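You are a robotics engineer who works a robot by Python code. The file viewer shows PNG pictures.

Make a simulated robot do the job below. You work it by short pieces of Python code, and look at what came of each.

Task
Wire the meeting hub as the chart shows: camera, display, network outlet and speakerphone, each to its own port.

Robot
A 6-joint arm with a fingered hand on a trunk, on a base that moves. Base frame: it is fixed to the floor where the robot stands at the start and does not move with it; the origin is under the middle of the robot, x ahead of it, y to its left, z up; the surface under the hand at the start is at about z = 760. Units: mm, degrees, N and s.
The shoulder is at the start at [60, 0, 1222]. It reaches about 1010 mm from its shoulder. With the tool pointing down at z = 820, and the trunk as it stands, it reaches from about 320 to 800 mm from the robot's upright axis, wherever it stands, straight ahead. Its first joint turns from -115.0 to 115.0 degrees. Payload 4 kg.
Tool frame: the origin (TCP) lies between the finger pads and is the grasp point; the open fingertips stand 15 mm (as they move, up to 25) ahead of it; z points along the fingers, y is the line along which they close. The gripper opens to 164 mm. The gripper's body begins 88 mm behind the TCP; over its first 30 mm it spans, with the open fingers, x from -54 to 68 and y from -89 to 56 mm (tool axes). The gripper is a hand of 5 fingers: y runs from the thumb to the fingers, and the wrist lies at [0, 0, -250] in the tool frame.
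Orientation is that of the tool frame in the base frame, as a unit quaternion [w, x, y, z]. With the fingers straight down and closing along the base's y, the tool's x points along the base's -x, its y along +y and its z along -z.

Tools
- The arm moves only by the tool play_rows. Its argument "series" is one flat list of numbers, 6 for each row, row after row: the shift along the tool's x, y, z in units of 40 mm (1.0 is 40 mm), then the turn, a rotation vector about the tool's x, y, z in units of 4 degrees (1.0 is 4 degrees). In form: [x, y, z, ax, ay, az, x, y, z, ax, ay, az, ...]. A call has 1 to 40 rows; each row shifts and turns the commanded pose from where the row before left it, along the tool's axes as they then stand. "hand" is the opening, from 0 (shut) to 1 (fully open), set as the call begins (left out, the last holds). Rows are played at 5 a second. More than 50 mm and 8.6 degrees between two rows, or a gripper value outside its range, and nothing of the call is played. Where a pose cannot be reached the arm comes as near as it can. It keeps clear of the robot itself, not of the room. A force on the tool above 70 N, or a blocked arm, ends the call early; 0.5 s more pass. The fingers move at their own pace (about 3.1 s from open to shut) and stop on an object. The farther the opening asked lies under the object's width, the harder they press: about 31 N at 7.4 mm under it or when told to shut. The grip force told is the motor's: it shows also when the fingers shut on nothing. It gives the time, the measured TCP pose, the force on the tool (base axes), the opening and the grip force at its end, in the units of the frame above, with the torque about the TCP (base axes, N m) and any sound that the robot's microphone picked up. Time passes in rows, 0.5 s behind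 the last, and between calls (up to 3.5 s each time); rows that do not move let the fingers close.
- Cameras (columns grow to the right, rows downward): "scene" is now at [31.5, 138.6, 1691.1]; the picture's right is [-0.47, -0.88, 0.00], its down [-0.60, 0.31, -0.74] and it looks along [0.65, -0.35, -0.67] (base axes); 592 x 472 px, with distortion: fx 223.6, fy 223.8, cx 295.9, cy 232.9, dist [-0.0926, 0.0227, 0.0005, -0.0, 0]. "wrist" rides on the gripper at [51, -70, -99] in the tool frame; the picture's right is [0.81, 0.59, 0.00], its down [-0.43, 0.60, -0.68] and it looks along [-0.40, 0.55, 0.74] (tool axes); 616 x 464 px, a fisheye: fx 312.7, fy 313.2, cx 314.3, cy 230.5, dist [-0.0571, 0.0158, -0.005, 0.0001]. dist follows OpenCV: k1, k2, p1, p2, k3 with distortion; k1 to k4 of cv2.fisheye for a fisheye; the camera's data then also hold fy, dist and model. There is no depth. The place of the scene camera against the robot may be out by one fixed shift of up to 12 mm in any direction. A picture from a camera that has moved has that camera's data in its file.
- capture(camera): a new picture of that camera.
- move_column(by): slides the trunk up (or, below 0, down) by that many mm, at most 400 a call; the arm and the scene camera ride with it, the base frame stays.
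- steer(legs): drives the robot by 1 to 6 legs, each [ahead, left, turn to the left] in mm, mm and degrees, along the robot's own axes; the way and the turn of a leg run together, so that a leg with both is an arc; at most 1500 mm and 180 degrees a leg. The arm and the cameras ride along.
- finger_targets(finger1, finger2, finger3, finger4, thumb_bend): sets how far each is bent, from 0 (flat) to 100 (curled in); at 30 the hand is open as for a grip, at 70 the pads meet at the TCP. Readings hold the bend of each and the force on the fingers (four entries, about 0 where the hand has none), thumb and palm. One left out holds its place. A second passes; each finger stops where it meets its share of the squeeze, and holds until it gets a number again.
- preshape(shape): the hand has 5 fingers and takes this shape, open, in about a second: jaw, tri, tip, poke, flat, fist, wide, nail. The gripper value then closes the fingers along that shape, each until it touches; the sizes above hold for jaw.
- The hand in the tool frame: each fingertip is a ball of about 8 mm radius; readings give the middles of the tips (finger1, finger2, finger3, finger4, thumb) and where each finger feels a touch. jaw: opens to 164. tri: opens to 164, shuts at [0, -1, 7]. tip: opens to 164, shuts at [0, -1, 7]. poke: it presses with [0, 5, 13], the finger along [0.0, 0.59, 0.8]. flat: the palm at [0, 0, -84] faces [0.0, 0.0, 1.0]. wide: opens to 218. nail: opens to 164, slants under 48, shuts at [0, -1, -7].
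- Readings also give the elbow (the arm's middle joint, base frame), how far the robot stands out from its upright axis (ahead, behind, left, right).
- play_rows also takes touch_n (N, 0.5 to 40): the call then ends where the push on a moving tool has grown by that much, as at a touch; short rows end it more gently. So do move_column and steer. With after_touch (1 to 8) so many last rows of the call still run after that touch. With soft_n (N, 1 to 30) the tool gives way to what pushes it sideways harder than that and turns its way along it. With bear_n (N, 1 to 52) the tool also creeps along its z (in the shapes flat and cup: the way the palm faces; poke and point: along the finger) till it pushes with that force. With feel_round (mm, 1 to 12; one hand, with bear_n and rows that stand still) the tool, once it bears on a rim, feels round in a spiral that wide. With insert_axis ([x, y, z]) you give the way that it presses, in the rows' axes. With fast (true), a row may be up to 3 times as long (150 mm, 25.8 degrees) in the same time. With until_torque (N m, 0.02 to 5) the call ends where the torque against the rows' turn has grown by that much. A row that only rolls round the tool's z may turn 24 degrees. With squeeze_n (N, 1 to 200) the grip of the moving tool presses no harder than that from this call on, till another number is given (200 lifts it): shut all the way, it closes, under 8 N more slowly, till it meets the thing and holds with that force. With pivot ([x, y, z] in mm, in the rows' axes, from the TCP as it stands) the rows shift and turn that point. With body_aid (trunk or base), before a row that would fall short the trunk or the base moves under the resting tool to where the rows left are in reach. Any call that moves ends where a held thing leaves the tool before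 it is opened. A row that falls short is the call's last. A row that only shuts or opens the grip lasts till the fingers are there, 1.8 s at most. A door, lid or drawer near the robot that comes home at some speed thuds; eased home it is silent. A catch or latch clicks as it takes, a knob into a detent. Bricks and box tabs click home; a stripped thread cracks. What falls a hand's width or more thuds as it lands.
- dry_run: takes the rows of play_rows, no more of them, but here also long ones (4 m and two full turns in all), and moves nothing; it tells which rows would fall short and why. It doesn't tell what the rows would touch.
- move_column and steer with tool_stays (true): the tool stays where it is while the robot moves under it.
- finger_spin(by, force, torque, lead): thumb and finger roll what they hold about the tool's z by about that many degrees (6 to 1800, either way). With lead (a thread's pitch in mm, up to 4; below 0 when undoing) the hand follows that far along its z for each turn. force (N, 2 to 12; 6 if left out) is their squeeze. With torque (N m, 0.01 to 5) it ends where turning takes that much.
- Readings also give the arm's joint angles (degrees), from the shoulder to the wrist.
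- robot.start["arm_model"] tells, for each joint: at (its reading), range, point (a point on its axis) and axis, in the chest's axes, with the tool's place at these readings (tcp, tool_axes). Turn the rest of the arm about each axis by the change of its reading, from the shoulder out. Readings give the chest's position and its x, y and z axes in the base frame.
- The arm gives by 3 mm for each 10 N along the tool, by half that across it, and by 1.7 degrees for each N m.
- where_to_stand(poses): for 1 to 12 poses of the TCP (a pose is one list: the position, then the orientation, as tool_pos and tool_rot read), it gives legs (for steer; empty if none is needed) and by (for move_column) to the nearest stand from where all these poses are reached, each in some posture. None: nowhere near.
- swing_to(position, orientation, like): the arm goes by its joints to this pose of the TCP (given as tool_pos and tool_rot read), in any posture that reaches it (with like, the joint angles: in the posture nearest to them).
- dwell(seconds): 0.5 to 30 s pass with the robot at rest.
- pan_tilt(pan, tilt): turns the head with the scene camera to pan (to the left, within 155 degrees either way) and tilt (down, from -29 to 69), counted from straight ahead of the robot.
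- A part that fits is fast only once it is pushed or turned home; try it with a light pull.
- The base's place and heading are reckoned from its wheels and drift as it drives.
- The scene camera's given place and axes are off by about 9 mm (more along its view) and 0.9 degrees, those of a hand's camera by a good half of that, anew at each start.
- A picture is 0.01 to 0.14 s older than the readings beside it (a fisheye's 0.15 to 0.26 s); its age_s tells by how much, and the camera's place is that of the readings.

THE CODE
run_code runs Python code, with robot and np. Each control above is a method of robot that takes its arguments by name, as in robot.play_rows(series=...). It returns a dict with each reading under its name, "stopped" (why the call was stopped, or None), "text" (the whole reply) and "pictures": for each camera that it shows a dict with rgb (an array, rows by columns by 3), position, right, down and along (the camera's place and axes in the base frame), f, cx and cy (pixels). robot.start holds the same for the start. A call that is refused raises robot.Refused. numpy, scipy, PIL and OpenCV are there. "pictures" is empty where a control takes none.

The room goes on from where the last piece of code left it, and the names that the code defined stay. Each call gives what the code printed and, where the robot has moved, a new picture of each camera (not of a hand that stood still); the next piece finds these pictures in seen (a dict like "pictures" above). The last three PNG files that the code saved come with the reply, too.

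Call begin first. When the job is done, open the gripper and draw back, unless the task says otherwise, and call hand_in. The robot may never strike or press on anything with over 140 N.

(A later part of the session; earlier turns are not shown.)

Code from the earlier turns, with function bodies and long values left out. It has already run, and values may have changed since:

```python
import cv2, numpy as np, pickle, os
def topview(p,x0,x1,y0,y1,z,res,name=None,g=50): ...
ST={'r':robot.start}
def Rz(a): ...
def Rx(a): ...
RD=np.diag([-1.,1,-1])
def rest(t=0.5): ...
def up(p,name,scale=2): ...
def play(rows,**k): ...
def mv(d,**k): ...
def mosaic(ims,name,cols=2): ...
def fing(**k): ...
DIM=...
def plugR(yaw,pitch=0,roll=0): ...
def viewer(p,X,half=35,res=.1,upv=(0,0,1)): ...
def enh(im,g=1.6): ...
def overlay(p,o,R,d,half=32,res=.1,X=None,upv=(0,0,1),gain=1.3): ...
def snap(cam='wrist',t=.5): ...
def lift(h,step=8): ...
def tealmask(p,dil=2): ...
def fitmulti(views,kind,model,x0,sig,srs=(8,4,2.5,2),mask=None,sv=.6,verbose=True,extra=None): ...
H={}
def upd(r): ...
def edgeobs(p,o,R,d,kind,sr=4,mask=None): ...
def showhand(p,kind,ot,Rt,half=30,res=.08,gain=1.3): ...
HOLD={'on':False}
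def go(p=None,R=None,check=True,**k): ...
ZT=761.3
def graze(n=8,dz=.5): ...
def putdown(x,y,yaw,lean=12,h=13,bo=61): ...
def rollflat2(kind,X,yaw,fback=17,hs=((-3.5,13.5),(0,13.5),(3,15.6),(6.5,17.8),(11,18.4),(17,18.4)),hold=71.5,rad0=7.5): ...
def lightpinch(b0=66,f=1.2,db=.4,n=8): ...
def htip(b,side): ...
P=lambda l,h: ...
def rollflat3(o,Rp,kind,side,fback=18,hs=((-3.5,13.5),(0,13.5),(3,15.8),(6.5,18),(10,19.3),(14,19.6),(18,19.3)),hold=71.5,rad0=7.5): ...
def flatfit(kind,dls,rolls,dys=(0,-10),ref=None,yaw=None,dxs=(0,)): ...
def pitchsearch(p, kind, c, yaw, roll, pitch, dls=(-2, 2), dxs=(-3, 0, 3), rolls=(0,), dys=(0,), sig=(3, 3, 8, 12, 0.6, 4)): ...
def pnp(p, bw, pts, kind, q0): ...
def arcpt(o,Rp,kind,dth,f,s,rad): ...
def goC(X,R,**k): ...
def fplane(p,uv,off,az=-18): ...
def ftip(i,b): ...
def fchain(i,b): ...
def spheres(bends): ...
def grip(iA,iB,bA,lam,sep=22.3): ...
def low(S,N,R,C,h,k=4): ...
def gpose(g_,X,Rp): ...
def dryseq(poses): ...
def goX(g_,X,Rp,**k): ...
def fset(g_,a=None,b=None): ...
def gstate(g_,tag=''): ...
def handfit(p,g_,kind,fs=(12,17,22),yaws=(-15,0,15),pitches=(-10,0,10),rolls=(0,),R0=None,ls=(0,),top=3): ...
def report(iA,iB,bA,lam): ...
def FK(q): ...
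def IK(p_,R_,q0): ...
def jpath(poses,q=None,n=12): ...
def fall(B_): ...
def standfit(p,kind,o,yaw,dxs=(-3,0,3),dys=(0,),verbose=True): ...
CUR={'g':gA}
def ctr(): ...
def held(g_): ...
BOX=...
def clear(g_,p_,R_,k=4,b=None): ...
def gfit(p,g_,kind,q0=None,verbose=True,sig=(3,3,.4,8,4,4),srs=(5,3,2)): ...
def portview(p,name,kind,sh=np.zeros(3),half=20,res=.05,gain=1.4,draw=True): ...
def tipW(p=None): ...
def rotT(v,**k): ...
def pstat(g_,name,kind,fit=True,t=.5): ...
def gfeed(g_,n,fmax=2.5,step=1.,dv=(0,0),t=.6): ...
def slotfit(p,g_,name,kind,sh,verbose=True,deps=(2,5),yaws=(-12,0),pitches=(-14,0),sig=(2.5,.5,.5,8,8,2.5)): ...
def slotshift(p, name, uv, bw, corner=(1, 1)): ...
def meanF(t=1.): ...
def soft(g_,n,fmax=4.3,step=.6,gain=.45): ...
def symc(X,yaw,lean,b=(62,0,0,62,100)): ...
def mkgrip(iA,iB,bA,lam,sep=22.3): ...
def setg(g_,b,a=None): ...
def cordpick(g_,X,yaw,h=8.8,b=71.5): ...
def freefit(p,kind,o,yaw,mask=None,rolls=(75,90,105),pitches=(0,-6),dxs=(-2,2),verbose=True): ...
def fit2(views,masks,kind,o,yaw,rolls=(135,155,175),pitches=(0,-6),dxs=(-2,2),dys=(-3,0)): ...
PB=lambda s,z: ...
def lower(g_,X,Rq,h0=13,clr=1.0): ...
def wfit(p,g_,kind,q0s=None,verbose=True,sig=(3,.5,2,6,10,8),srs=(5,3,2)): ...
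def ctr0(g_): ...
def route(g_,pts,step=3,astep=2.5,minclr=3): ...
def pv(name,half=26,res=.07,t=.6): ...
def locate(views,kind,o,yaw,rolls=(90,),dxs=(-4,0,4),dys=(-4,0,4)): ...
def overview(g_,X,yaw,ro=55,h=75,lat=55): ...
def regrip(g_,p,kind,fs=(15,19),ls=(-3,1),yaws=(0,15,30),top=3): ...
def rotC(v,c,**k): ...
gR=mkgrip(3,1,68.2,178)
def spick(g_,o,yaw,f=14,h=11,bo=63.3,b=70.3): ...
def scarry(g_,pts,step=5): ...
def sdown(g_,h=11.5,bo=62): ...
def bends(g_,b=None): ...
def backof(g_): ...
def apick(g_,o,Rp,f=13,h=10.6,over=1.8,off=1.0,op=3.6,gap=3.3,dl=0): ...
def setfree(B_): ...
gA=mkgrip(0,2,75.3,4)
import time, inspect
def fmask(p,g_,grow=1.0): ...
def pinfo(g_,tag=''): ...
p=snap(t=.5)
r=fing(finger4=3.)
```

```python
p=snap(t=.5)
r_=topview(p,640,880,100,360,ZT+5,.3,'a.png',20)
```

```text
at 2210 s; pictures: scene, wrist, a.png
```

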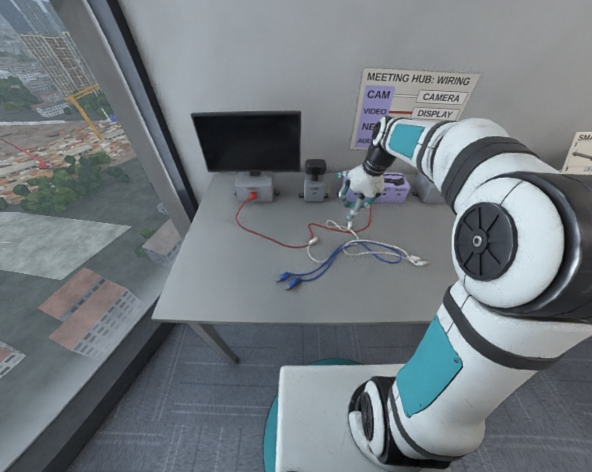

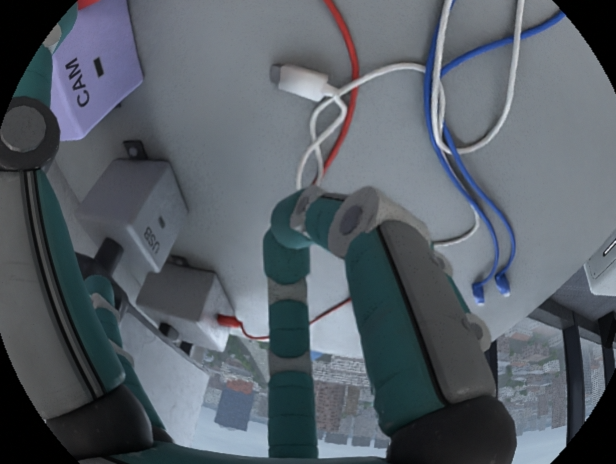

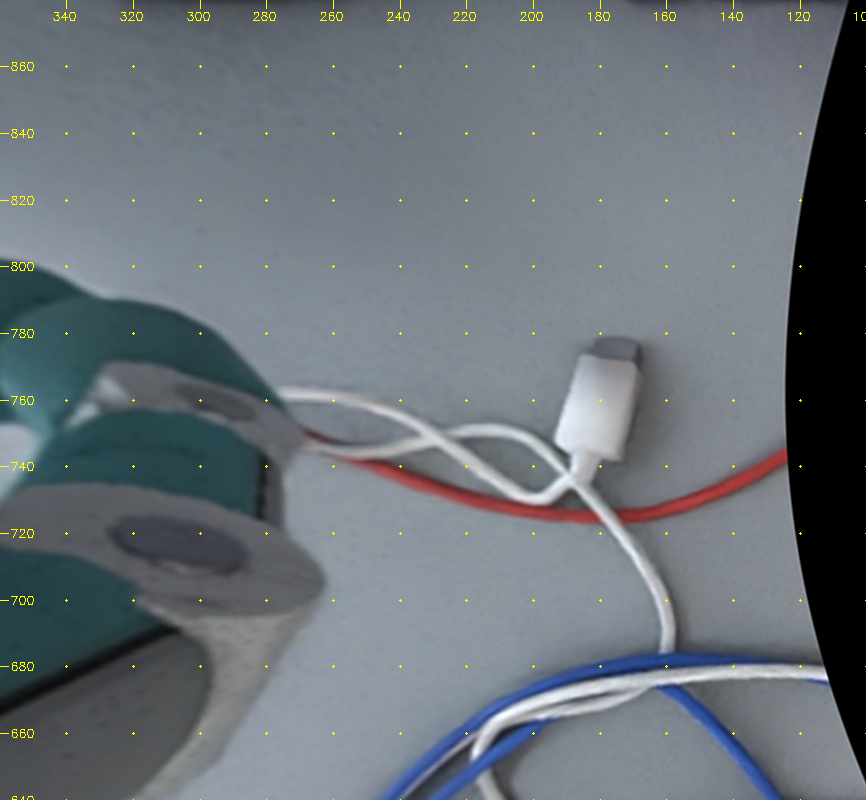

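```python
o,Rp=freefit(p,'white',[772,177],-12,rolls=(0,20,-20,90),pitches=(0,),dxs=(-2,2))
for k,v in BOX.items(): print(k,v)
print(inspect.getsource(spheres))
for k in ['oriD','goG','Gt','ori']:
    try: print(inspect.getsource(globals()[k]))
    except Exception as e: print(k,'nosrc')
mosaic([overlay(p,o,Rp,DIM['white'],30,.1)],'a.png',1)
Rn=Rz(-12)@np.diag([-1,1,-1.]); jpath([(np.array([758,180,ZT+100]),Rn)])
Rn2=Rz(-12)@np.diag([1,-1,-1.]); jpath([(np.array([758,180,ZT+100]),Rn2)])
```

```text
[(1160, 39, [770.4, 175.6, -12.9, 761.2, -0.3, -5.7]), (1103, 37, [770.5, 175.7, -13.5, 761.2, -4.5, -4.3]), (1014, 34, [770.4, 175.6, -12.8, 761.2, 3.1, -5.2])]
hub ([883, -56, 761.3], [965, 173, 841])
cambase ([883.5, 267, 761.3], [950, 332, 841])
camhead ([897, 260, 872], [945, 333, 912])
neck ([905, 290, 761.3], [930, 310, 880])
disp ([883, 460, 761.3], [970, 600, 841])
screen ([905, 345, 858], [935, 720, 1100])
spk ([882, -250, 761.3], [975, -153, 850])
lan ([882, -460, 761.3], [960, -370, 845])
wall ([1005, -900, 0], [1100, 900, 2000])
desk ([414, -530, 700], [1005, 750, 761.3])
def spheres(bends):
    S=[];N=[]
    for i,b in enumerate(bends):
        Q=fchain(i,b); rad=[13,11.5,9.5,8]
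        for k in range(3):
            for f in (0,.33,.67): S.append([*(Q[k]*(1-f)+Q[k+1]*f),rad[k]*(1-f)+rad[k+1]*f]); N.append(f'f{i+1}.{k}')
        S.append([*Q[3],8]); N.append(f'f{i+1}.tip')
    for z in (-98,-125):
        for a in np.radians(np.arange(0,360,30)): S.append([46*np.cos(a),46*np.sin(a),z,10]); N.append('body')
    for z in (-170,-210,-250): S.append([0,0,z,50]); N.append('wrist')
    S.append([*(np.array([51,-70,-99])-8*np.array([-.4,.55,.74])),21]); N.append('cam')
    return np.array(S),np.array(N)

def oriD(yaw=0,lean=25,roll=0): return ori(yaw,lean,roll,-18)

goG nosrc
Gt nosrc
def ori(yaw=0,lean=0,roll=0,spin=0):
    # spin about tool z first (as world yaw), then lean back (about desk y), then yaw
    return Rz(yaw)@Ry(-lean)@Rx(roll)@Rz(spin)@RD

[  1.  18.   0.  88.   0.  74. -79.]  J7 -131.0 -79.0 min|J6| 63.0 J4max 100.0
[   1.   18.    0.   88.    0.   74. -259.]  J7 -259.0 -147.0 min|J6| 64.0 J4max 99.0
at 2210 s; pictures: a.png
```

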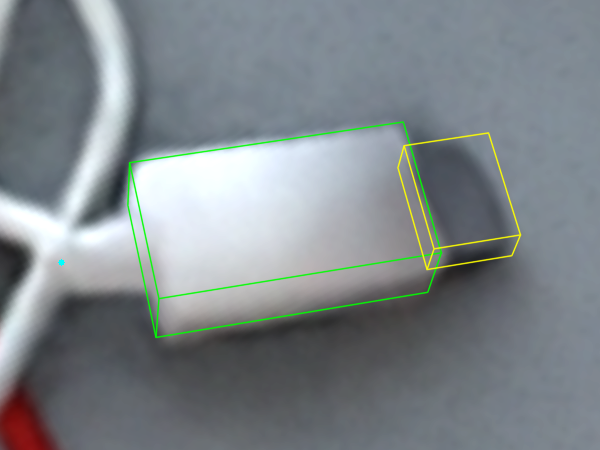

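```python
print(np.diag([-1,1,-1.]), RD)
Rn=Rz(-13)@np.diag([-1,1,-1.]); Xc=o+Rz(-13)@[-15,0,0]
go(np.array([Xc[0]-20,Xc[1],ZT+100]),Rn,step=15,astep=6,show=False)
r=upd(robot.preshape(shape='nail')); rest(1.5); print(ST['r']['fingertips'],ST['r']['bend'],ST['r']['grip_width'] if 'grip_width' in ST['r'] else '')
for w in (48,34,25,15):
    play([np.zeros(6)]*10,hand=w/164,show=False); r=rest(.5); print(w,r['fingertips'],r['bend'],r.get('grip_width'))
play([np.zeros(6)]*6,hand=27/164,show=False); r=rest(.5); print(r['fingertips'],r['bend'],r.get('grip_width'))
```

```text
[[-1.  0.  0.]
 [ 0.  1.  0.]
 [ 0.  0. -1.]] [[-1.  0.  0.]
 [ 0.  1.  0.]
 [ 0.  0. -1.]]
[[113.7, -36.0, -10.6], [52.7, 73.0, 6.2], [-51.9, 71.5, 6.9], [-112.7, -35.5, -11.1], [0.1, -89.5, 6.1]] [0.0, 30.0, 30.0, 0.0, 30.0] 162.7
48 [[111.7, -35.6, -9.9], [18.7, 25.7, -7.7], [-18.6, 25.5, -7.2], [-110.0, -34.7, -8.1], [-0.6, -31.8, -6.5]] [0.0, 63.0, 63.0, 2.0, 52.0] 49.0
34 [[112.6, -37.8, -11.8], [14.6, 20.2, -6.7], [-15.7, 19.5, -6.4], [-110.7, -35.9, -9.7], [-0.9, -25.1, -7.0]] [0.0, 67.0, 67.0, 0.0, 56.0] 33.6
25 [[108.8, -34.7, -6.3], [12.3, 15.8, -8.2], [-12.2, 16.1, -7.1], [-108.5, -35.5, -6.1], [0.6, -19.9, -7.3]] [7.0, 70.0, 70.0, 9.0, 58.0] 24.1
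15 [[108.8, -34.7, -6.3], [9.0, 12.4, -6.8], [-10.1, 13.3, -7.0], [-109.4, -35.2, -6.7], [-0.4, -15.1, -7.3]] [7.0, 72.0, 72.0, 8.0, 61.0] 14.4
[[108.8, -34.7, -6.3], [11.8, 19.3, -7.0], [-12.5, 16.8, -6.7], [-109.4, -35.2, -6.7], [-0.1, -21.6, -6.9]] [7.0, 69.0, 69.0, 8.0, 58.0] 26.0
at 2232 s; pictures: scene, wrist
```

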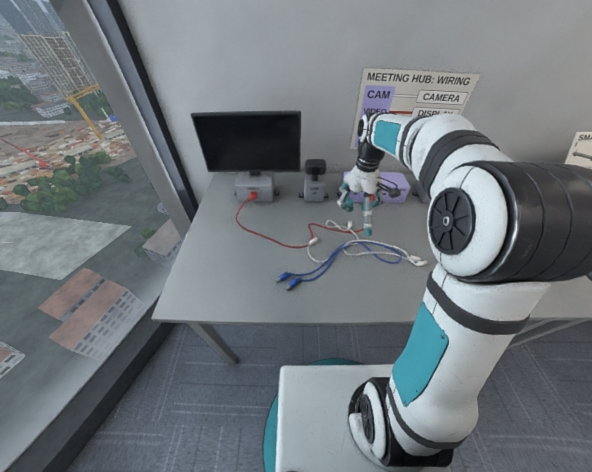

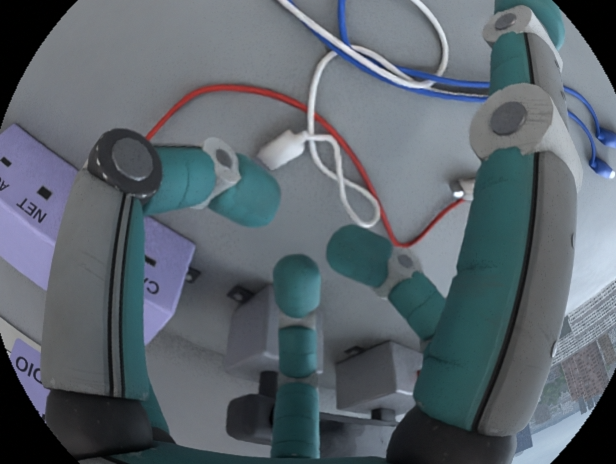

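```python
play([np.zeros(6)]*8,hand=1.0,show=False); rest(1.5)
fall([0,30,30,0,30]); rest(1)
print(gR['iA'],gR['iB'],gR['side'],bends(gR)); setg(gR,63,63)
Rq=Rz(-13)@Rx(90*gR['side']); X=o+Rz(-13)@[-11,0,0]; X[2]=ZT+60
jpath([gpose(gR,X,Rq)]); print(clear(gR,*gpose(gR,X-[0,0,52],Rq),k=4))
goX(gR,X,Rq,step=10,astep=6); p2=snap(t=.6)
o2,R2=freefit(p2,'white',o,-13,rolls=(0,),pitches=(0,-5),dxs=(-2,2))
mosaic([overlay(p2,o2,R2,DIM['white'],40,.12)],'a.png',1)
```

```text
3 1 1 [0, np.float64(68.44999999999895), 100, 68.2, 0]
[[110.9, -36.1, -10.2], [13.2, 18.0, 7.3], [13.0, -16.2, -47.0], [-22.3, -7.5, 6.6], [-0.1, -119.7, -12.6]] [0.1, 0.0, 0.0, 0.1, 0.0, 0.1]
[  1.  18.   0.  94.  -0.  67. -23.]  J7 -74.0 -23.0 min|J6| 67.0 J4max 94.0
[(0.0, 'desk', 'f4.tip'), (72.1, 'hub', 'f3.0'), (102.8, 'cambase', 'f2.0'), (109.5, 'camhead', 'body')]
[(1438, 50, [766.3, 177.0, -9.7, 760.8, -0.0, -16.6]), (1357, 47, [767.5, 176.7, -9.1, 761.2, 2.3, -11.7]), (1217, 43, [769.0, 176.2, -8.5, 761.3, 5.1, -7.0])]
at 2250 s; pictures: scene, wrist, a.png
```

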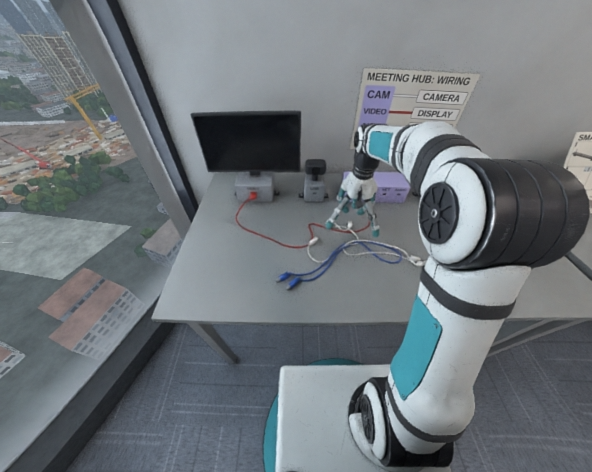

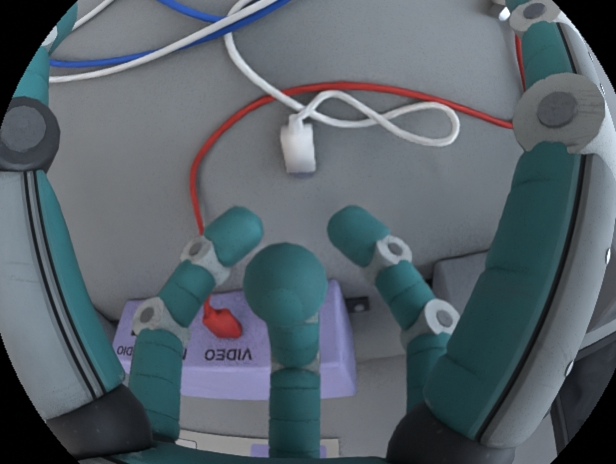

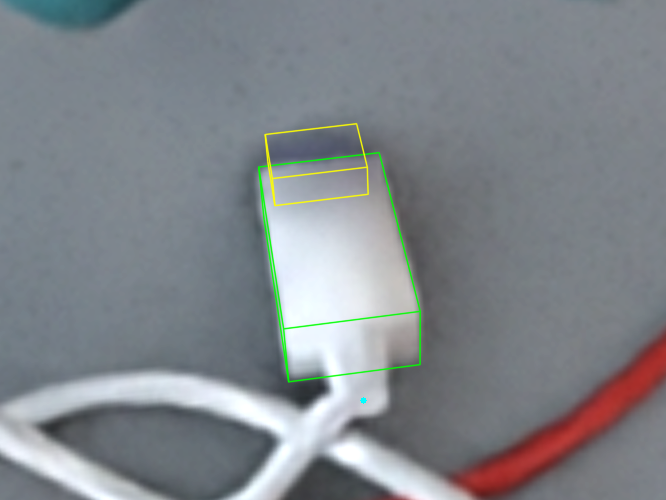

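```python
d=DIM['white']
m=lambda q:[(q[:3].copy(),plugR(q[3],q[4],q[5]),d)]
res=[]
for pt in (-10,0,10):
  for dx in (-3,2):
    q,_=fitmulti([p,p2],'white',m,[770+dx,176,ZT+4.5,-11,pt,0],[3,3,3,5,10,10],srs=(5,3,2),sv=.6,verbose=False)
    n=sum(len(edgeobs(v,*m(q)[0],'white',1.0,None)) for v in (p,p2)); res.append((n,q)); print(n,(q-[0,0,ZT,0,0,0]).round(1))
q=max(res,key=lambda a:a[0])[1]
mosaic([overlay(v,*m(q)[0][:2],d,30,.1) for v in (p,p2)],'a.png',2)
```

```text
7 [768.4 176.3   5.5  -9.4  -9.9   8.1]
81 [769.9 176.2   6.1  -8.7 -15.    3.9]
58 [763.9 176.9   7.5  -9.1 -14.3   6.6]
83 [770.  176.2   6.1  -8.7 -14.9   3.9]
40 [765.8 176.8   9.7  -8.2   5.3   7.9]
79 [770.  176.1   6.3  -8.8 -13.8   4.8]
at 2250 s; pictures: a.png
```

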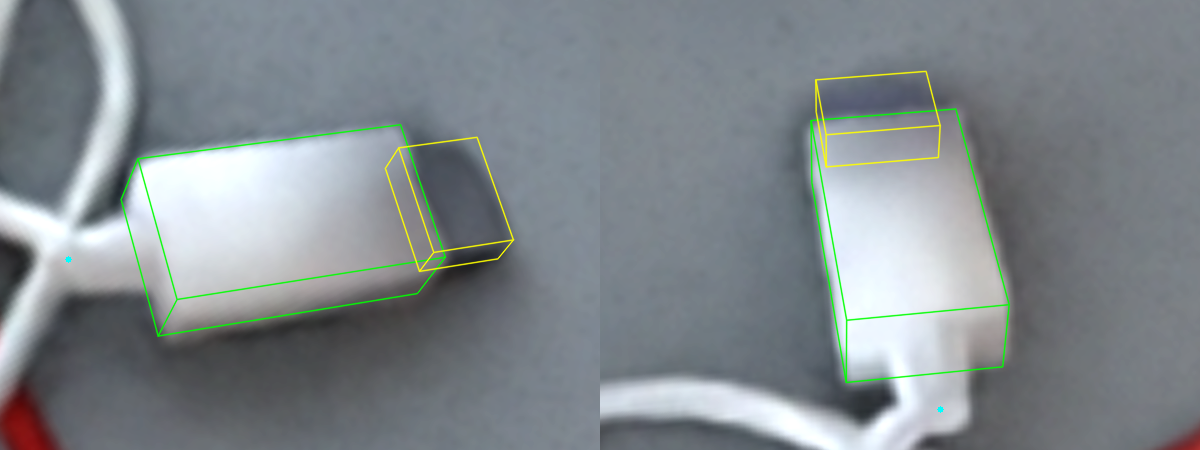

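```python
o,Rp=m(q)[0][:2]; print((o+Rp@[-14,0,0]-[0,0,ZT]).round(1))
spick(gR,o,-9,f=13.5,h=9.6,bo=63.0,b=67.8)
p=snap(t=.3)
```

```text
[756.6 178.2   9.7]
[(1.6, 'desk', 'f4.tip'), (75.0, 'hub', 'f3.0'), (108.0, 'cambase', 'f2.0')]
down A [-22.3  -7.5   6.6] B [13.2 18.   7.3] sep 43.7 n [-0.81 -0.58 -0.02] ff [0.0, 0.0, 0.0, 0.1, 0.1] h [11.3 10.5] F [0.3 0.1 0.2] touch None None
shut A [-13.1  -5.    7.1] B [ 8.8 12.5  5.7] sep 28.1 n [-0.78 -0.62  0.05] ff [0.0, 4.3, 0.0, 4.2, 0.1] h [10.7 12. ] F [-0.1 -0.3  0.1] touch [-9.0, -1.9, 7.7] [3.6, 7.8, 6.4]
lift A [-13.1  -5.    7.1] B [ 8.8 12.5  5.7] sep 28.1 n [-0.78 -0.62  0.05] ff [0.1, 4.2, 0.0, 4.1, 0.0] h [19.2 20.5] F [-0.1  0.1 -0.4] touch [-9.1, -1.7, 7.3] [4.2, 8.2, 7.1]
Traceback (most recent call last):
  File "code280", line 3, in <module>
    p=snap(t=.3)
Refused: 0.3 is not a number from 0.5 to 30
at 2261 s; pictures: scene, wrist
```

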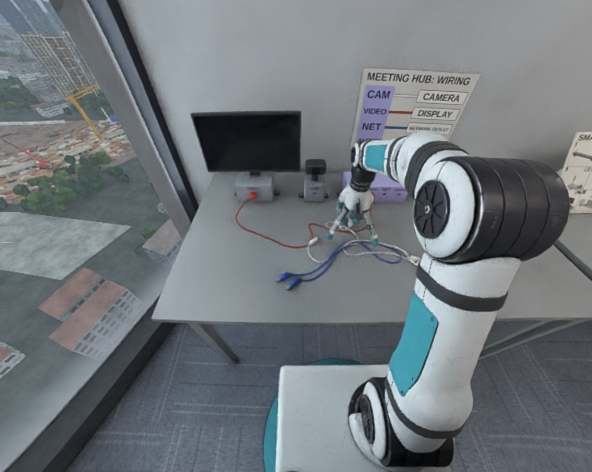

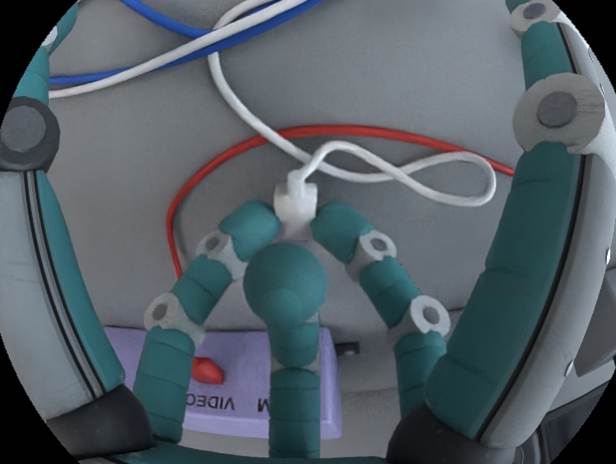

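```python
Rq=Rz(-10)@Rx(90+18); X=np.array([770,152,ZT+23]); print(clear(gR,*gpose(gR,X,Rq),k=3))
goX(gR,X,Rq,step=4,astep=3); rest(.5); gstate(gR,'at')
for b in (3.,15.,30.):
    fing(finger1=b); gstate(gR,f'f1={b}'); rest(.5); gstate(gR)
    if not held(gR): break
p=snap(t=.5)
```

```text
[(7.9, 'desk', 'f5.tip'), (70.5, 'hub', 'f3.0'), (125.9, 'cambase', 'f2.1')]
at A [-13.1  -5.    7.1] B [ 8.8 12.5  5.7] sep 28.1 n [-0.78 -0.62  0.05] ff [0.1, 4.2, 0.0, 4.2, 0.0] h [17.9 27.9] F [ 0.1  0.1 -0.3] touch [-9.1, -2.5, 6.9] [4.3, 8.3, 7.6]
f1=3.0 A [-15.3  -3.2   6.8] B [ 9.1 11.9  7.6] sep 28.7 n [-0.85 -0.53 -0.03] ff [0.0, 2.8, 0.0, 2.9, 0.1] h [18. 26.] F [-0.1  0.2 -0.2] touch [-9.8, 0.0, 7.1] [4.0, 7.8, 9.5]
 A [-15.3  -3.2   6.8] B [ 8.6 11.8  7.8] sep 28.2 n [-0.85 -0.53 -0.04] ff [0.0, 2.9, 0.1, 2.9, 0.0] h [18.  25.7] F [-0.1 -0.2  0.3] touch [-10.0, -1.1, 6.9] [4.4, 7.9, 9.1]
f1=15.0 A [-21.1  -2.7   7.4] B [5.3 8.2 7.4] sep 28.6 n [-0.92 -0.38  0.  ] ff [0.0, 1.5, 0.0, 1.5, 0.1] h [16.2 24.6] F [0.  0.1 0.1] touch [-14.6, -0.7, 6.7] [0.1, 5.6, 7.8]
 A [-12.6  -4.7   5.8] B [10.1 15.3  6.3] sep 30.3 n [-0.75 -0.66 -0.02] ff [0.0, 0.7, 0.0, 0.8, 0.0] h [19.3 28.2] F [-0.2  0.2 -0.2] touch [-7.0, -0.3, 8.3] [5.2, 9.1, 7.9]
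at 2268 s; pictures: scene, wrist
```

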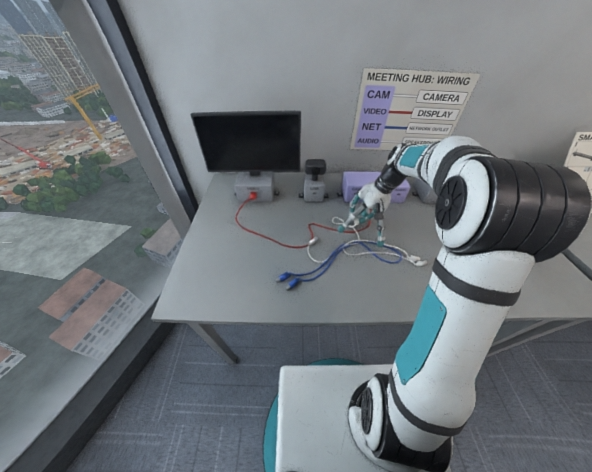

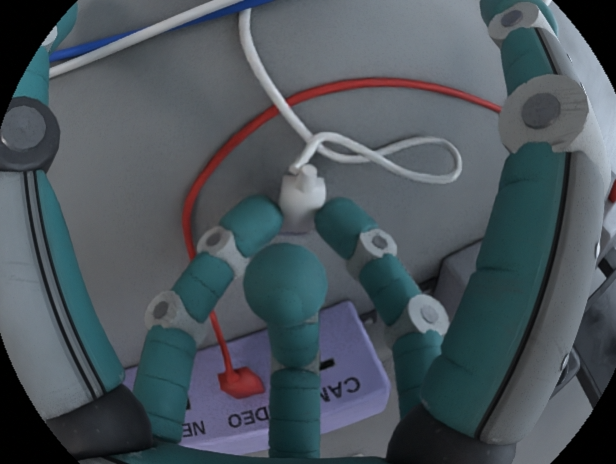

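```python
fing(finger2=67.8,finger4=67.8); gstate(gR,'re'); 
for i in range(2): rest(.5); gstate(gR)
for b in (18.,30.):
    if not held(gR): break
    fing(finger1=b,finger2=67.8,finger4=67.8); gstate(gR,f'f1={b}')
    for i in range(3): rest(.5); gstate(gR)
p=snap(t=.5)
```

```text
re A [-13.9  -4.2   6.1] B [ 7.6 12.   5.4] sep 26.9 n [-0.8  -0.6   0.03] ff [0.0, 0.0, 0.0, 0.1, 0.0] h [18.9 27.9] F [ 0.1 -0.2 -0.2] touch None None
 A [-13.9  -4.2   6.1] B [ 7.6 12.   5.4] sep 26.9 n [-0.8  -0.6   0.03] ff [0.0, 0.0, 0.0, 0.0, 0.0] h [18.9 27.9] F [-0.1  0.2 -0. ] touch None None
 A [-13.9  -4.2   6.1] B [ 7.6 12.   5.4] sep 26.9 n [-0.8  -0.6   0.03] ff [0.0, 0.0, 0.0, 0.1, 0.1] h [18.9 27.9] F [-0.2  0.1  0.1] touch None None
at 2271 s; pictures: scene, wrist
```

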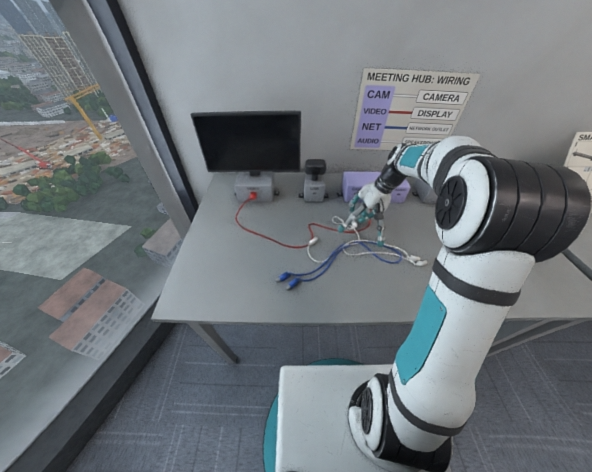

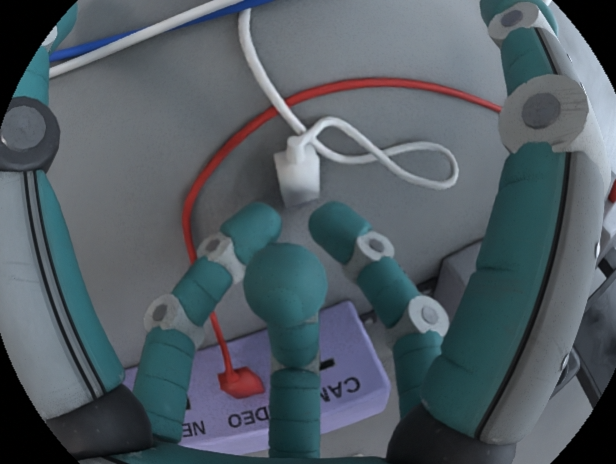

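```python
fset(gR,62,62); rest(.5); lift(14,step=3); lift(30); v1=snap(t=.6)
gT=mkgrip(2,4,66.6,178,sep=28.7); print(gT['side'],gT['bB'],bends(gT))
lift(20)
fall([0,30,30,30,0]); rest(3.5); setg(gT,63,63)
Rq=Rz(-10)@Rx(90*gT['side']); X=np.array([765,152,ZT+60])
jpath([gpose(gT,X,Rq)]); print(clear(gT,*gpose(gT,X-[0,0,50],Rq),k=4))
goX(gT,X,Rq,step=10,astep=6); v2=snap(t=.6)
topview(v2,700,840,90,230,ZT+8,.2,'a.png',20);
```

```text
-1 66.74999999999905 [0, 0, 66.6, 100, np.float64(66.74999999999905)]
[[110.6, -35.8, -10.5], [67.4, 94.5, -10.2], [-12.7, 17.9, 7.1], [19.8, 7.4, -47.1], [-0.2, -22.7, 6.5]] [0.0, 0.0, 0.1, 0.0, 0.0, 0.0]
[   4.   18.    0.   93.   -0.   67. -102.]  J7 -102.0 -49.0 min|J6| 67.0 J4max 93.0
[(2.0, 'desk', 'f3.tip'), (68.2, 'hub', 'f4.0'), (112.8, 'cambase', 'f3.0'), (119.4, 'camhead', 'f3.0')]
at 2293 s; pictures: scene, wrist, a.png
```

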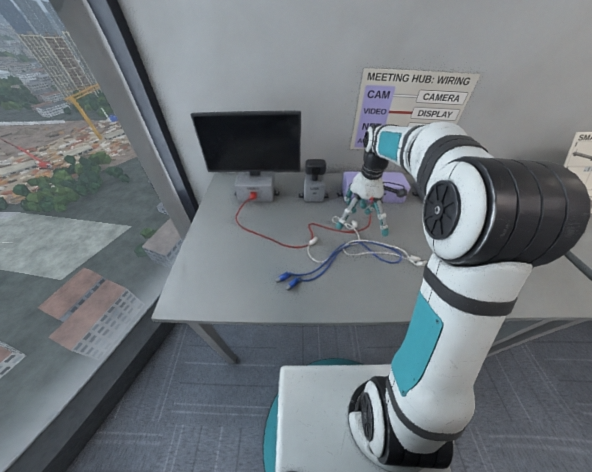

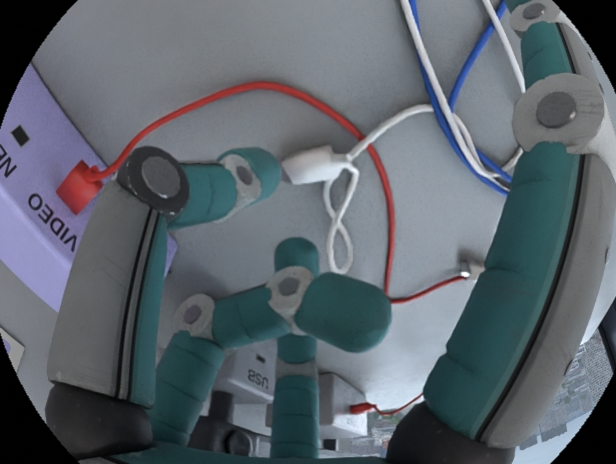

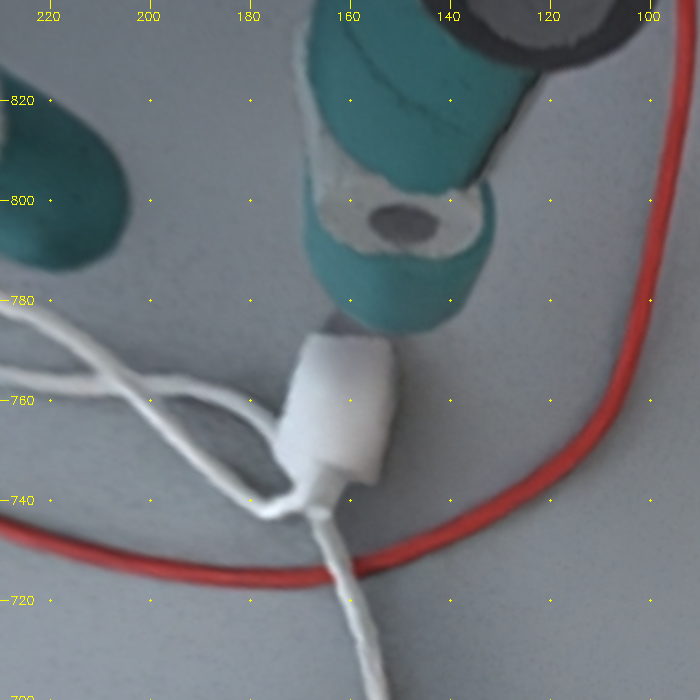

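```python
def fit6(views,kind,x,y,yaw,zs=(5,),pts=(-20,-8),rolls=(0,),dxs=(-2,2),top=3):
    d=DIM[kind]; m=lambda q:[(q[:3].copy(),plugR(q[3],q[4],q[5]),d)]; res=[]; mk=[tealmask(v,2) for v in views]
    for z in zs:
      for pt in pts:
        for ro in rolls:
          for dx in dxs:
            f=np.array([x,y,0])+Rz(yaw)@[dx,0,0]
            q,_=fitmulti(views,kind,m,[f[0],f[1],ZT+z,yaw,pt,ro],[3,3,2,6,10,12],srs=(5,3,2),sv=.6,verbose=False)
            ob=[w for v,k in zip(views,mk) for w in edgeobs(v,*m(q)[0],kind,1.2,k)]; res.append((sum(min(w[5],30) for w in ob),len(ob),q))
    res.sort(key=lambda a:-a[0])
    for s,n,q in res[:top]: print(round(s),n,(q-[0,0,ZT,0,0,0]).round(1))
    o,R_,_=m(res[0][2])[0]; return o,R_,[overlay(v,o,R_,d,30,.1) for v in views]
o,Rp,ims=fit6([v1,v2],'white',773,159,-8,rolls=(0,15))
mosaic(ims,'a.png',2); print((o+Rp@[-14,0,0]-[0,0,ZT]).round(1))
```

```text
815 33 [770.  159.9   7.7  -3.  -21.2  -0.5]
814 33 [770.  159.9   7.7  -3.  -21.3  -0.1]
744 31 [769.4 159.9   8.5  -1.5 -22.6   4.1]
[757.  160.6  12.7]
at 2293 s; pictures: a.png
```

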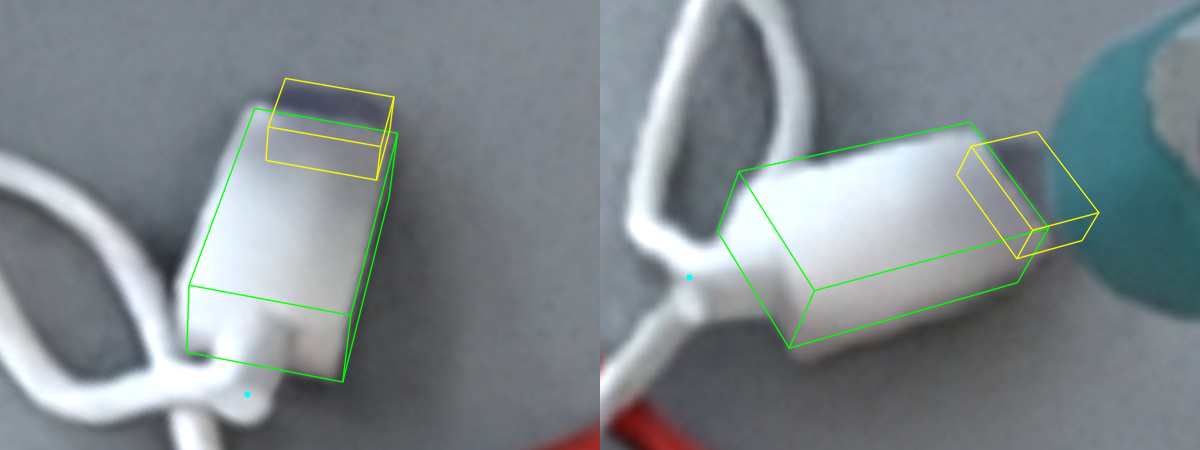

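```python
def spick(g_,o,yaw,f=14,h=11,bo=63.3,b=70.3,b2=None,up=10):
    Rq=Rz(yaw)@Rx(90*g_['side']); X=o+Rz(yaw)@[-f,0,0]; X[2]=ZT; CUR['g']=g_
    print(clear(g_,*gpose(g_,X+[0,0,h],Rq),k=3))
    fset(g_,bo,bo); goX(g_,X+[0,0,34],Rq,step=8,astep=4); hs=[]
    for z in (34,27):
        mv([0,0,-7],step=3,show=False); rest(.5); hs.append(ctr0(g_)-X-[0,0,z-7])
    mv(np.array([0,0,h-20])-np.mean(hs,0)*.8,step=2,show=False); rest(.5); gstate(g_,'down')
    fset(g_,b,b if b2 is None else b2); gstate(g_,'shut0'); rest(.5); gstate(g_,'shut'); rest(.5); gstate(g_,'shut')
    if up: mv([0,0,up],step=2,show=False); rest(.5); gstate(g_,'lift')
spick(gT,o,-3,f=13.5,h=11.3,bo=63,b=68.6,b2=70.2,up=5)
```

```text
[(3.3, 'desk', 'f3.tip'), (76.1, 'hub', 'f4.0'), (119.7, 'cambase', 'f3.0')]
down A [-12.7  17.9   7.1] B [ -0.2 -22.7   6.5] sep 42.5 n [-0.29  0.96  0.01] ff [0.0, 0.0, 0.1, 0.0, 0.0] h [12.  12.7] F [0.1 0.1 0.2] touch None None
shut0 A [-9.  16.1 10.9] B [0.5 0.5 2.6] sep 20.1 n [-0.47  0.78  0.41] ff [0.1, 0.0, 8.4, 0.1, 10.1] h [ 9.  17.2] F [ 0.6 -0.2  1.9] touch [-7.7, 12.5, 12.9] [-3.2, 2.3, 8.9]
shut A [-9.  16.1 10.9] B [0.5 1.1 1. ] sep 20.3 n [-0.47  0.74  0.49] ff [0.0, 0.0, 7.9, 0.1, 10.8] h [ 8.6 18.4] F [1.5 1.1 3.3] touch [-7.0, 12.1, 13.3] [-3.3, 0.8, 9.1]
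shut A [-9.  16.1 10.9] B [0.5 1.1 1. ] sep 20.3 n [-0.47  0.74  0.49] ff [0.1, 0.1, 7.8, 0.1, 10.9] h [10.5 20.3] F [1.5 1.1 3.9] touch [-7.1, 11.5, 13.1] [-3.1, 1.4, 9.4]
lift A [-9.2 15.8 11.5] B [0.5 1.1 1. ] sep 20.5 n [-0.47  0.72  0.51] ff [0.1, 0.0, 5.3, 0.1, 7.2] h [12.4 22.8] F [-0.1  0.3 -0.1] touch [-6.3, 11.0, 12.0] [-4.2, 1.2, 9.0]
at 2303 s; pictures: scene, wrist
```

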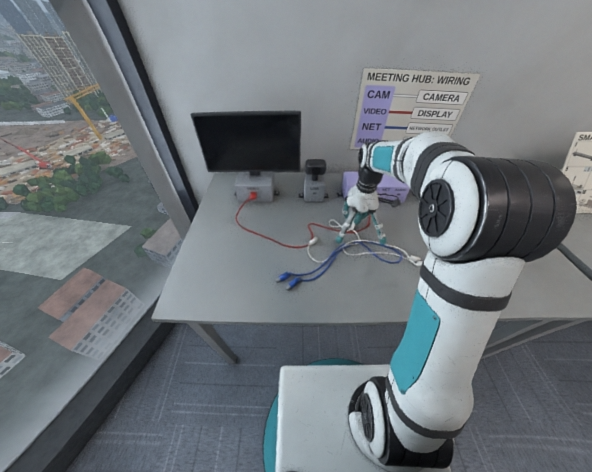

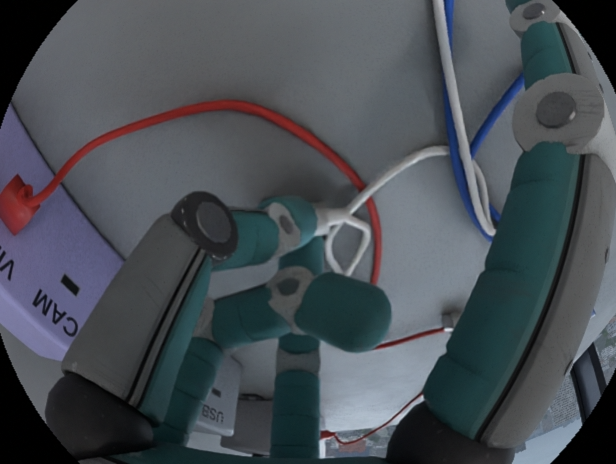

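```python
p=snap(t=.5); print(ST['r']['text'][-700:]); 
im=enh(viewer(p,ctr(),35,.08,upv=(0,0,1))[0],1.3); mosaic([im],'a.png',1)
```

```text
que: [0.03, 0.01, -0.01]
grip_width: 102.4
gripper_force: 6.4
shape: fingers
bend: [5.0, 6.0, 63.0, 100.0, 76.0]
finger forces: [0.0, 0.0, 5.5, 0.1, 7.2, 0.0]
fingertips: [[110.6, -35.8, -10.5], [67.4, 94.5, -10.2], [-9.2, 15.8, 11.5], [19.8, 7.4, -47.1], [0.5, 1.1, 1.0]]
touch: [-, -, [-7.0, 11.1, 11.9], -, [-3.8, 1.2, 9.1]]
joint angles: [2.9, 19.1, 0.0, 97.8, 0.0, 61.1, -108.7]
elbow: [392.7, 96.5, 1187.8]
trunk travel left (down, up): [-392.0, 598.0]
robot x, y, heading: [191.3, 157.0, -13.0]
stands out: [655.0, 336.0, 311.0, 308.0]
chest position: [192.7, 152.3, 863.5]
chest axes: [[0.9741, -0.2261, -0.0014], [0.2261, 0.9741, -0.0008], [0.0016, 0.0004, 1.0]]
head pan, tilt: [-0.1, 48.0]
at 2303 s; pictures: scene, wrist, a.png
```

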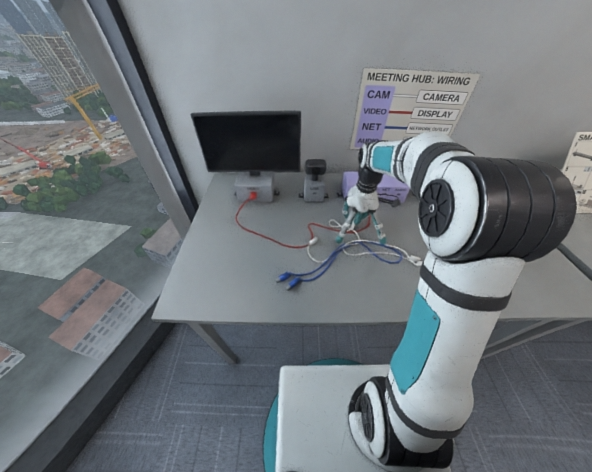

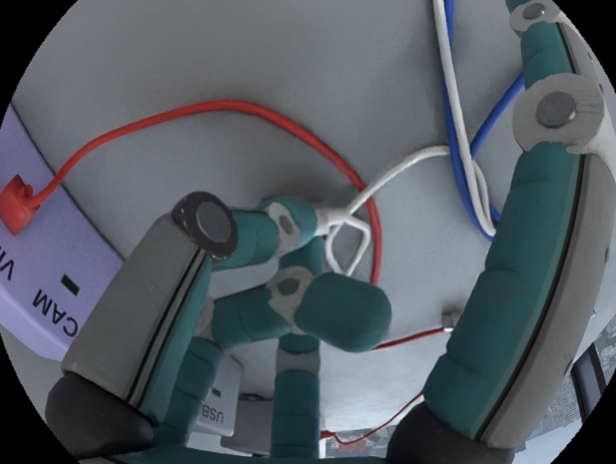

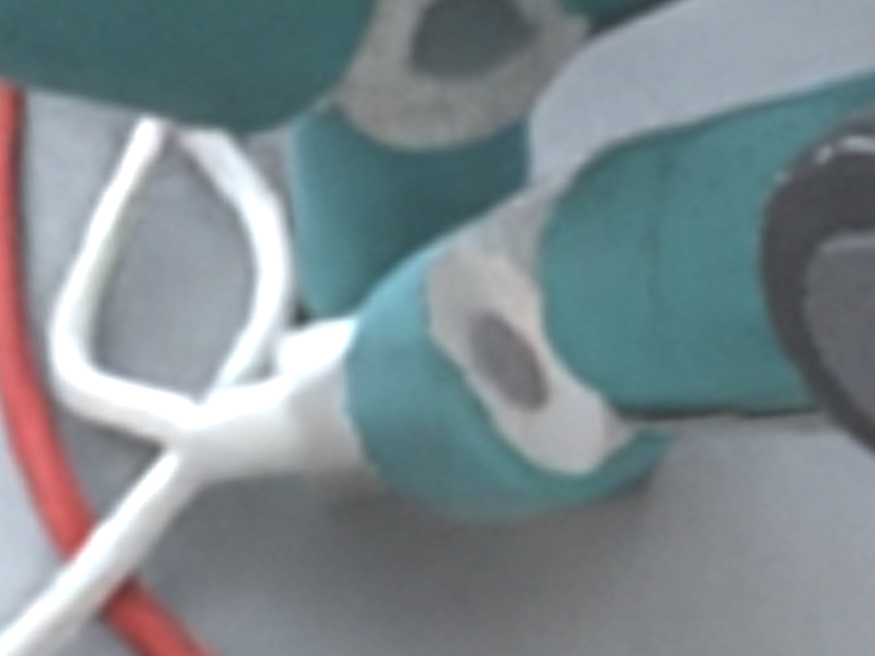

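```python
mv([6,0,0],step=2,show=False); mv([0,0,-3.5],step=1,touch_n=2.0,show=False); rest(.5); gstate(gT,'set')
fset(gT,63,63); rest(.7); lift(14,step=3); lift(30); v2=snap(t=.6)
goX(gT,[760,185,ZT+62],Rz(-25)@Rx(-100),step=10,astep=5); v1=snap(t=.6)
topview(v1,700,840,90,230,ZT+8,.2,'a.png',20);topview(v2,700,840,90,230,ZT+8,.2,'b.png',20);
```

```text
t 2305.4 pos [758.3 160.4 782.6] dcmd [0. 0. 0.] [0. 0. 0.] F [ 0.2 -0.9  0.9] w 102.4 J [   3   20    0   97    0   61 -109] STOP: stopped in row 4: the force on the tool changed by as much as was asked; the commanded pose now lies on the row's line, as far along as the tool got []
set A [-9.2 15.8 11.5] B [0.5 1.1 1. ] sep 20.5 n [-0.47  0.72  0.51] ff [0.0, 0.0, 6.1, 0.0, 8.9] h [ 9.9 20.3] F [0.  0.5 0.9] touch [-6.9, 11.3, 12.1] [-3.1, 0.6, 8.4]
at 2313 s; pictures: scene, wrist, a.png, b.png
```

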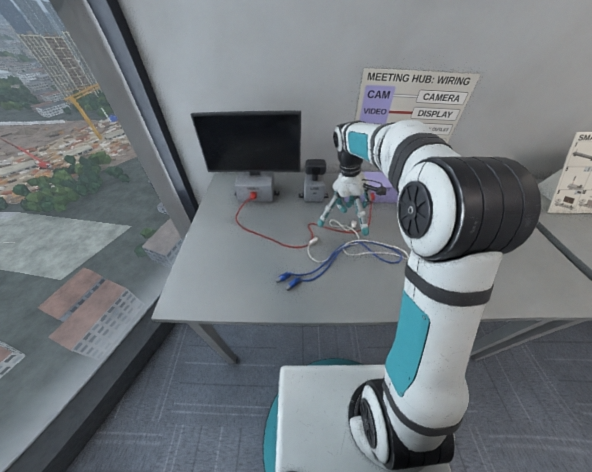

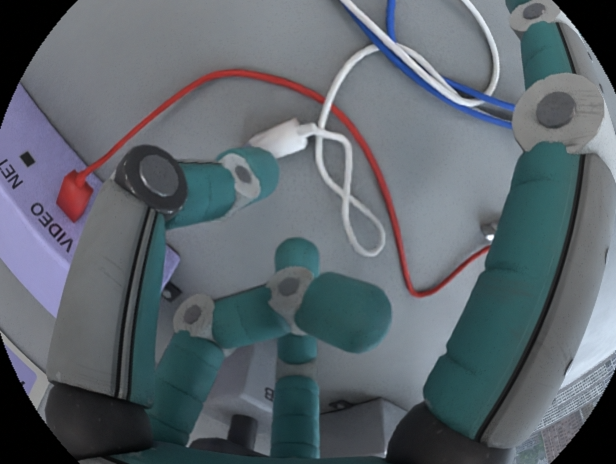

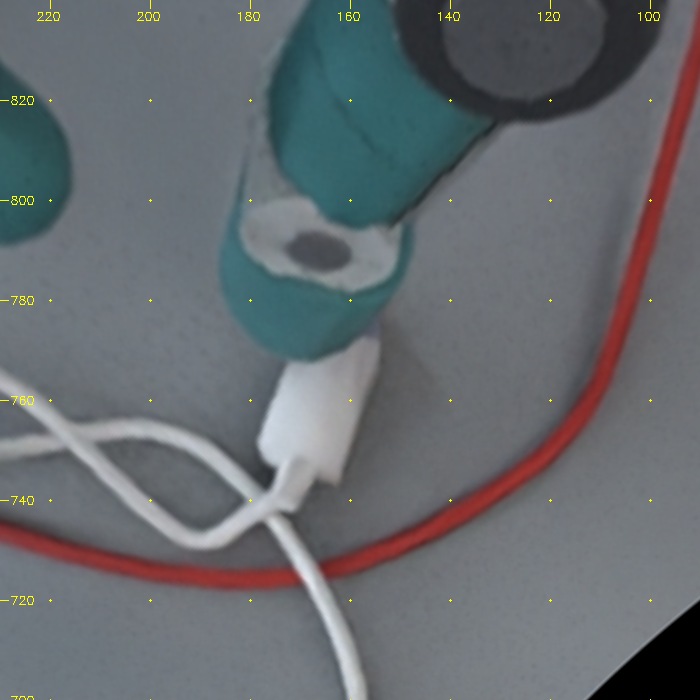

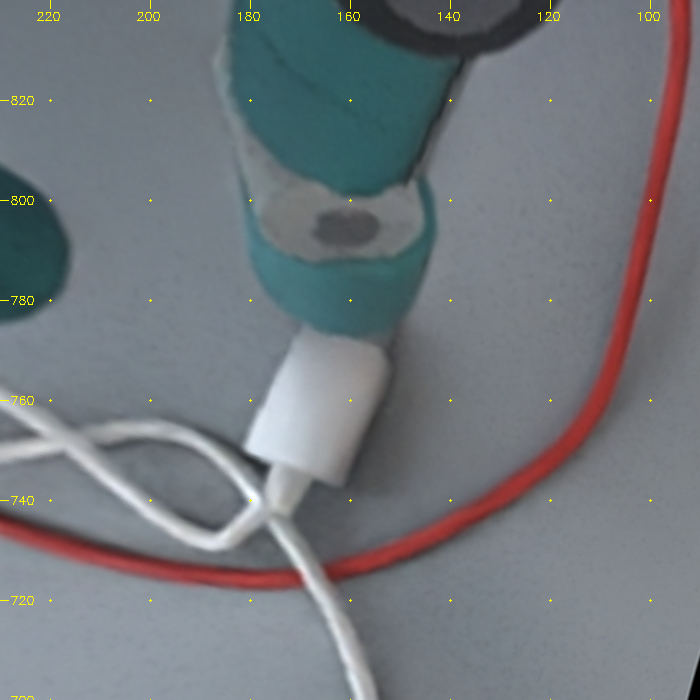

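```python
o,Rp,ims=fit6([v1,v2],'white',772,160,-20,zs=(6,),pts=(-12,),rolls=(0,30,60,90,-30),dxs=(-2,2),top=5)
mosaic(ims,'a.png',2); print((o+Rp@[-14,0,0]-[0,0,ZT]).round(1))
```

```text
2116 72 [772.6 161.9   5.2 -18.   -9.9  -2.8]
2113 72 [772.4 162.    4.9 -17.3 -12.1  -2. ]
2094 71 [772.5 162.    5.  -17.5 -11.5  -1.9]
2089 71 [772.5 162.    4.9 -17.6 -11.1  -2.8]
1283 45 [772.8 159.8   8.3 -17.7  -9.7  76.1]
[759.5 166.1   7.6]
at 2313 s; pictures: a.png
```

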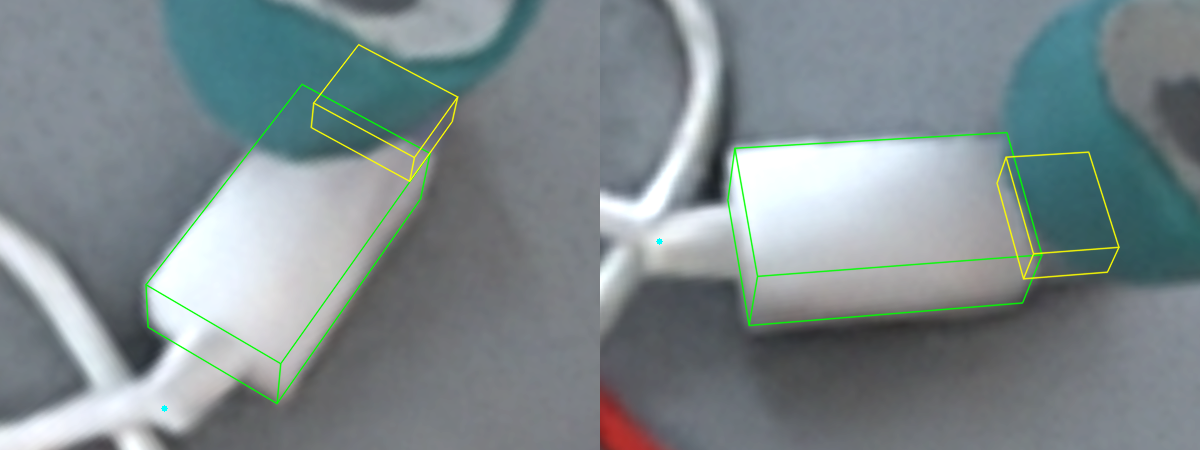

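```python
def upgrip(iA,iB,bA,lam,sep):
    g_=mkgrip(iA,iB,bA,lam,sep); g_['M']=g_['M']@Rx(-90*g_['side']); g_['up']=True; return g_
gU=upgrip(0,3,69,20,19.7); print(gU, bends(gU))
lift(15)
fall([30,0,30,30,30]); rest(4); setg(gU,64.3,64.3)
Xb=o+Rp@[-33.5,0,0]; print(Xb-[0,0,ZT]); Rq=Rz(-18)
jpath([gpose(gU,Xb+[0,0,40],Rq)]); print(clear(gU,*gpose(gU,Xb+[0,0,1.5],Rq),k=4))
goX(gU,Xb+[0,0,38],Rq,step=10,astep=6); v3=snap(t=.6)
o3,R3,ims=fit6([v2,v3],'white',o[0],o[1],-18,zs=(5,),pts=(-10,),rolls=(0,),dxs=(-1,1)); mosaic(ims,'a.png',2)
```

```text
{'iA': 0, 'iB': 3, 'bA': 69, 'bB': np.float64(68.99999999999892), 'n': array([1., 0., 0.]), 'a': array([-0.  ,  0.94,  0.34]), 'C': array([-0. , -3.2,  7. ]), 'M': array([[-0.  ,  1.  , -0.  ],
       [ 0.94,  0.  ,  0.34],
       [ 0.34,  0.  , -0.94]]), 'side': -1, 'up': True} [69, 0, 0, np.float64(68.99999999999892), 100]
[[20.1, -6.0, 6.8], [67.4, 94.5, -10.2], [-67.4, 94.4, -9.2], [-19.7, -5.7, 6.8], [-0.5, 27.6, -40.4]] [0.0, 0.0, 0.0, 0.0, 0.0, 0.0]
[741.24 172.07  10.98]
[ -1.   5.   0. 113.  -9.  43.  25.]  J7 -69.0 25.0 min|J6| 43.0 J4max 113.0
[(4.5, 'desk', 'f1.tip'), (46.4, 'hub', 'f2.tip'), (60.5, 'cambase', 'f2.tip'), (78.0, 'camhead', 'f2.2')]
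1398 48 [771.5 162.1   5.7 -16.9 -12.   -0.8]
1347 47 [771.5 162.1   5.8 -17.  -11.7  -0.5]
at 2332 s; pictures: scene, wrist, a.png
```

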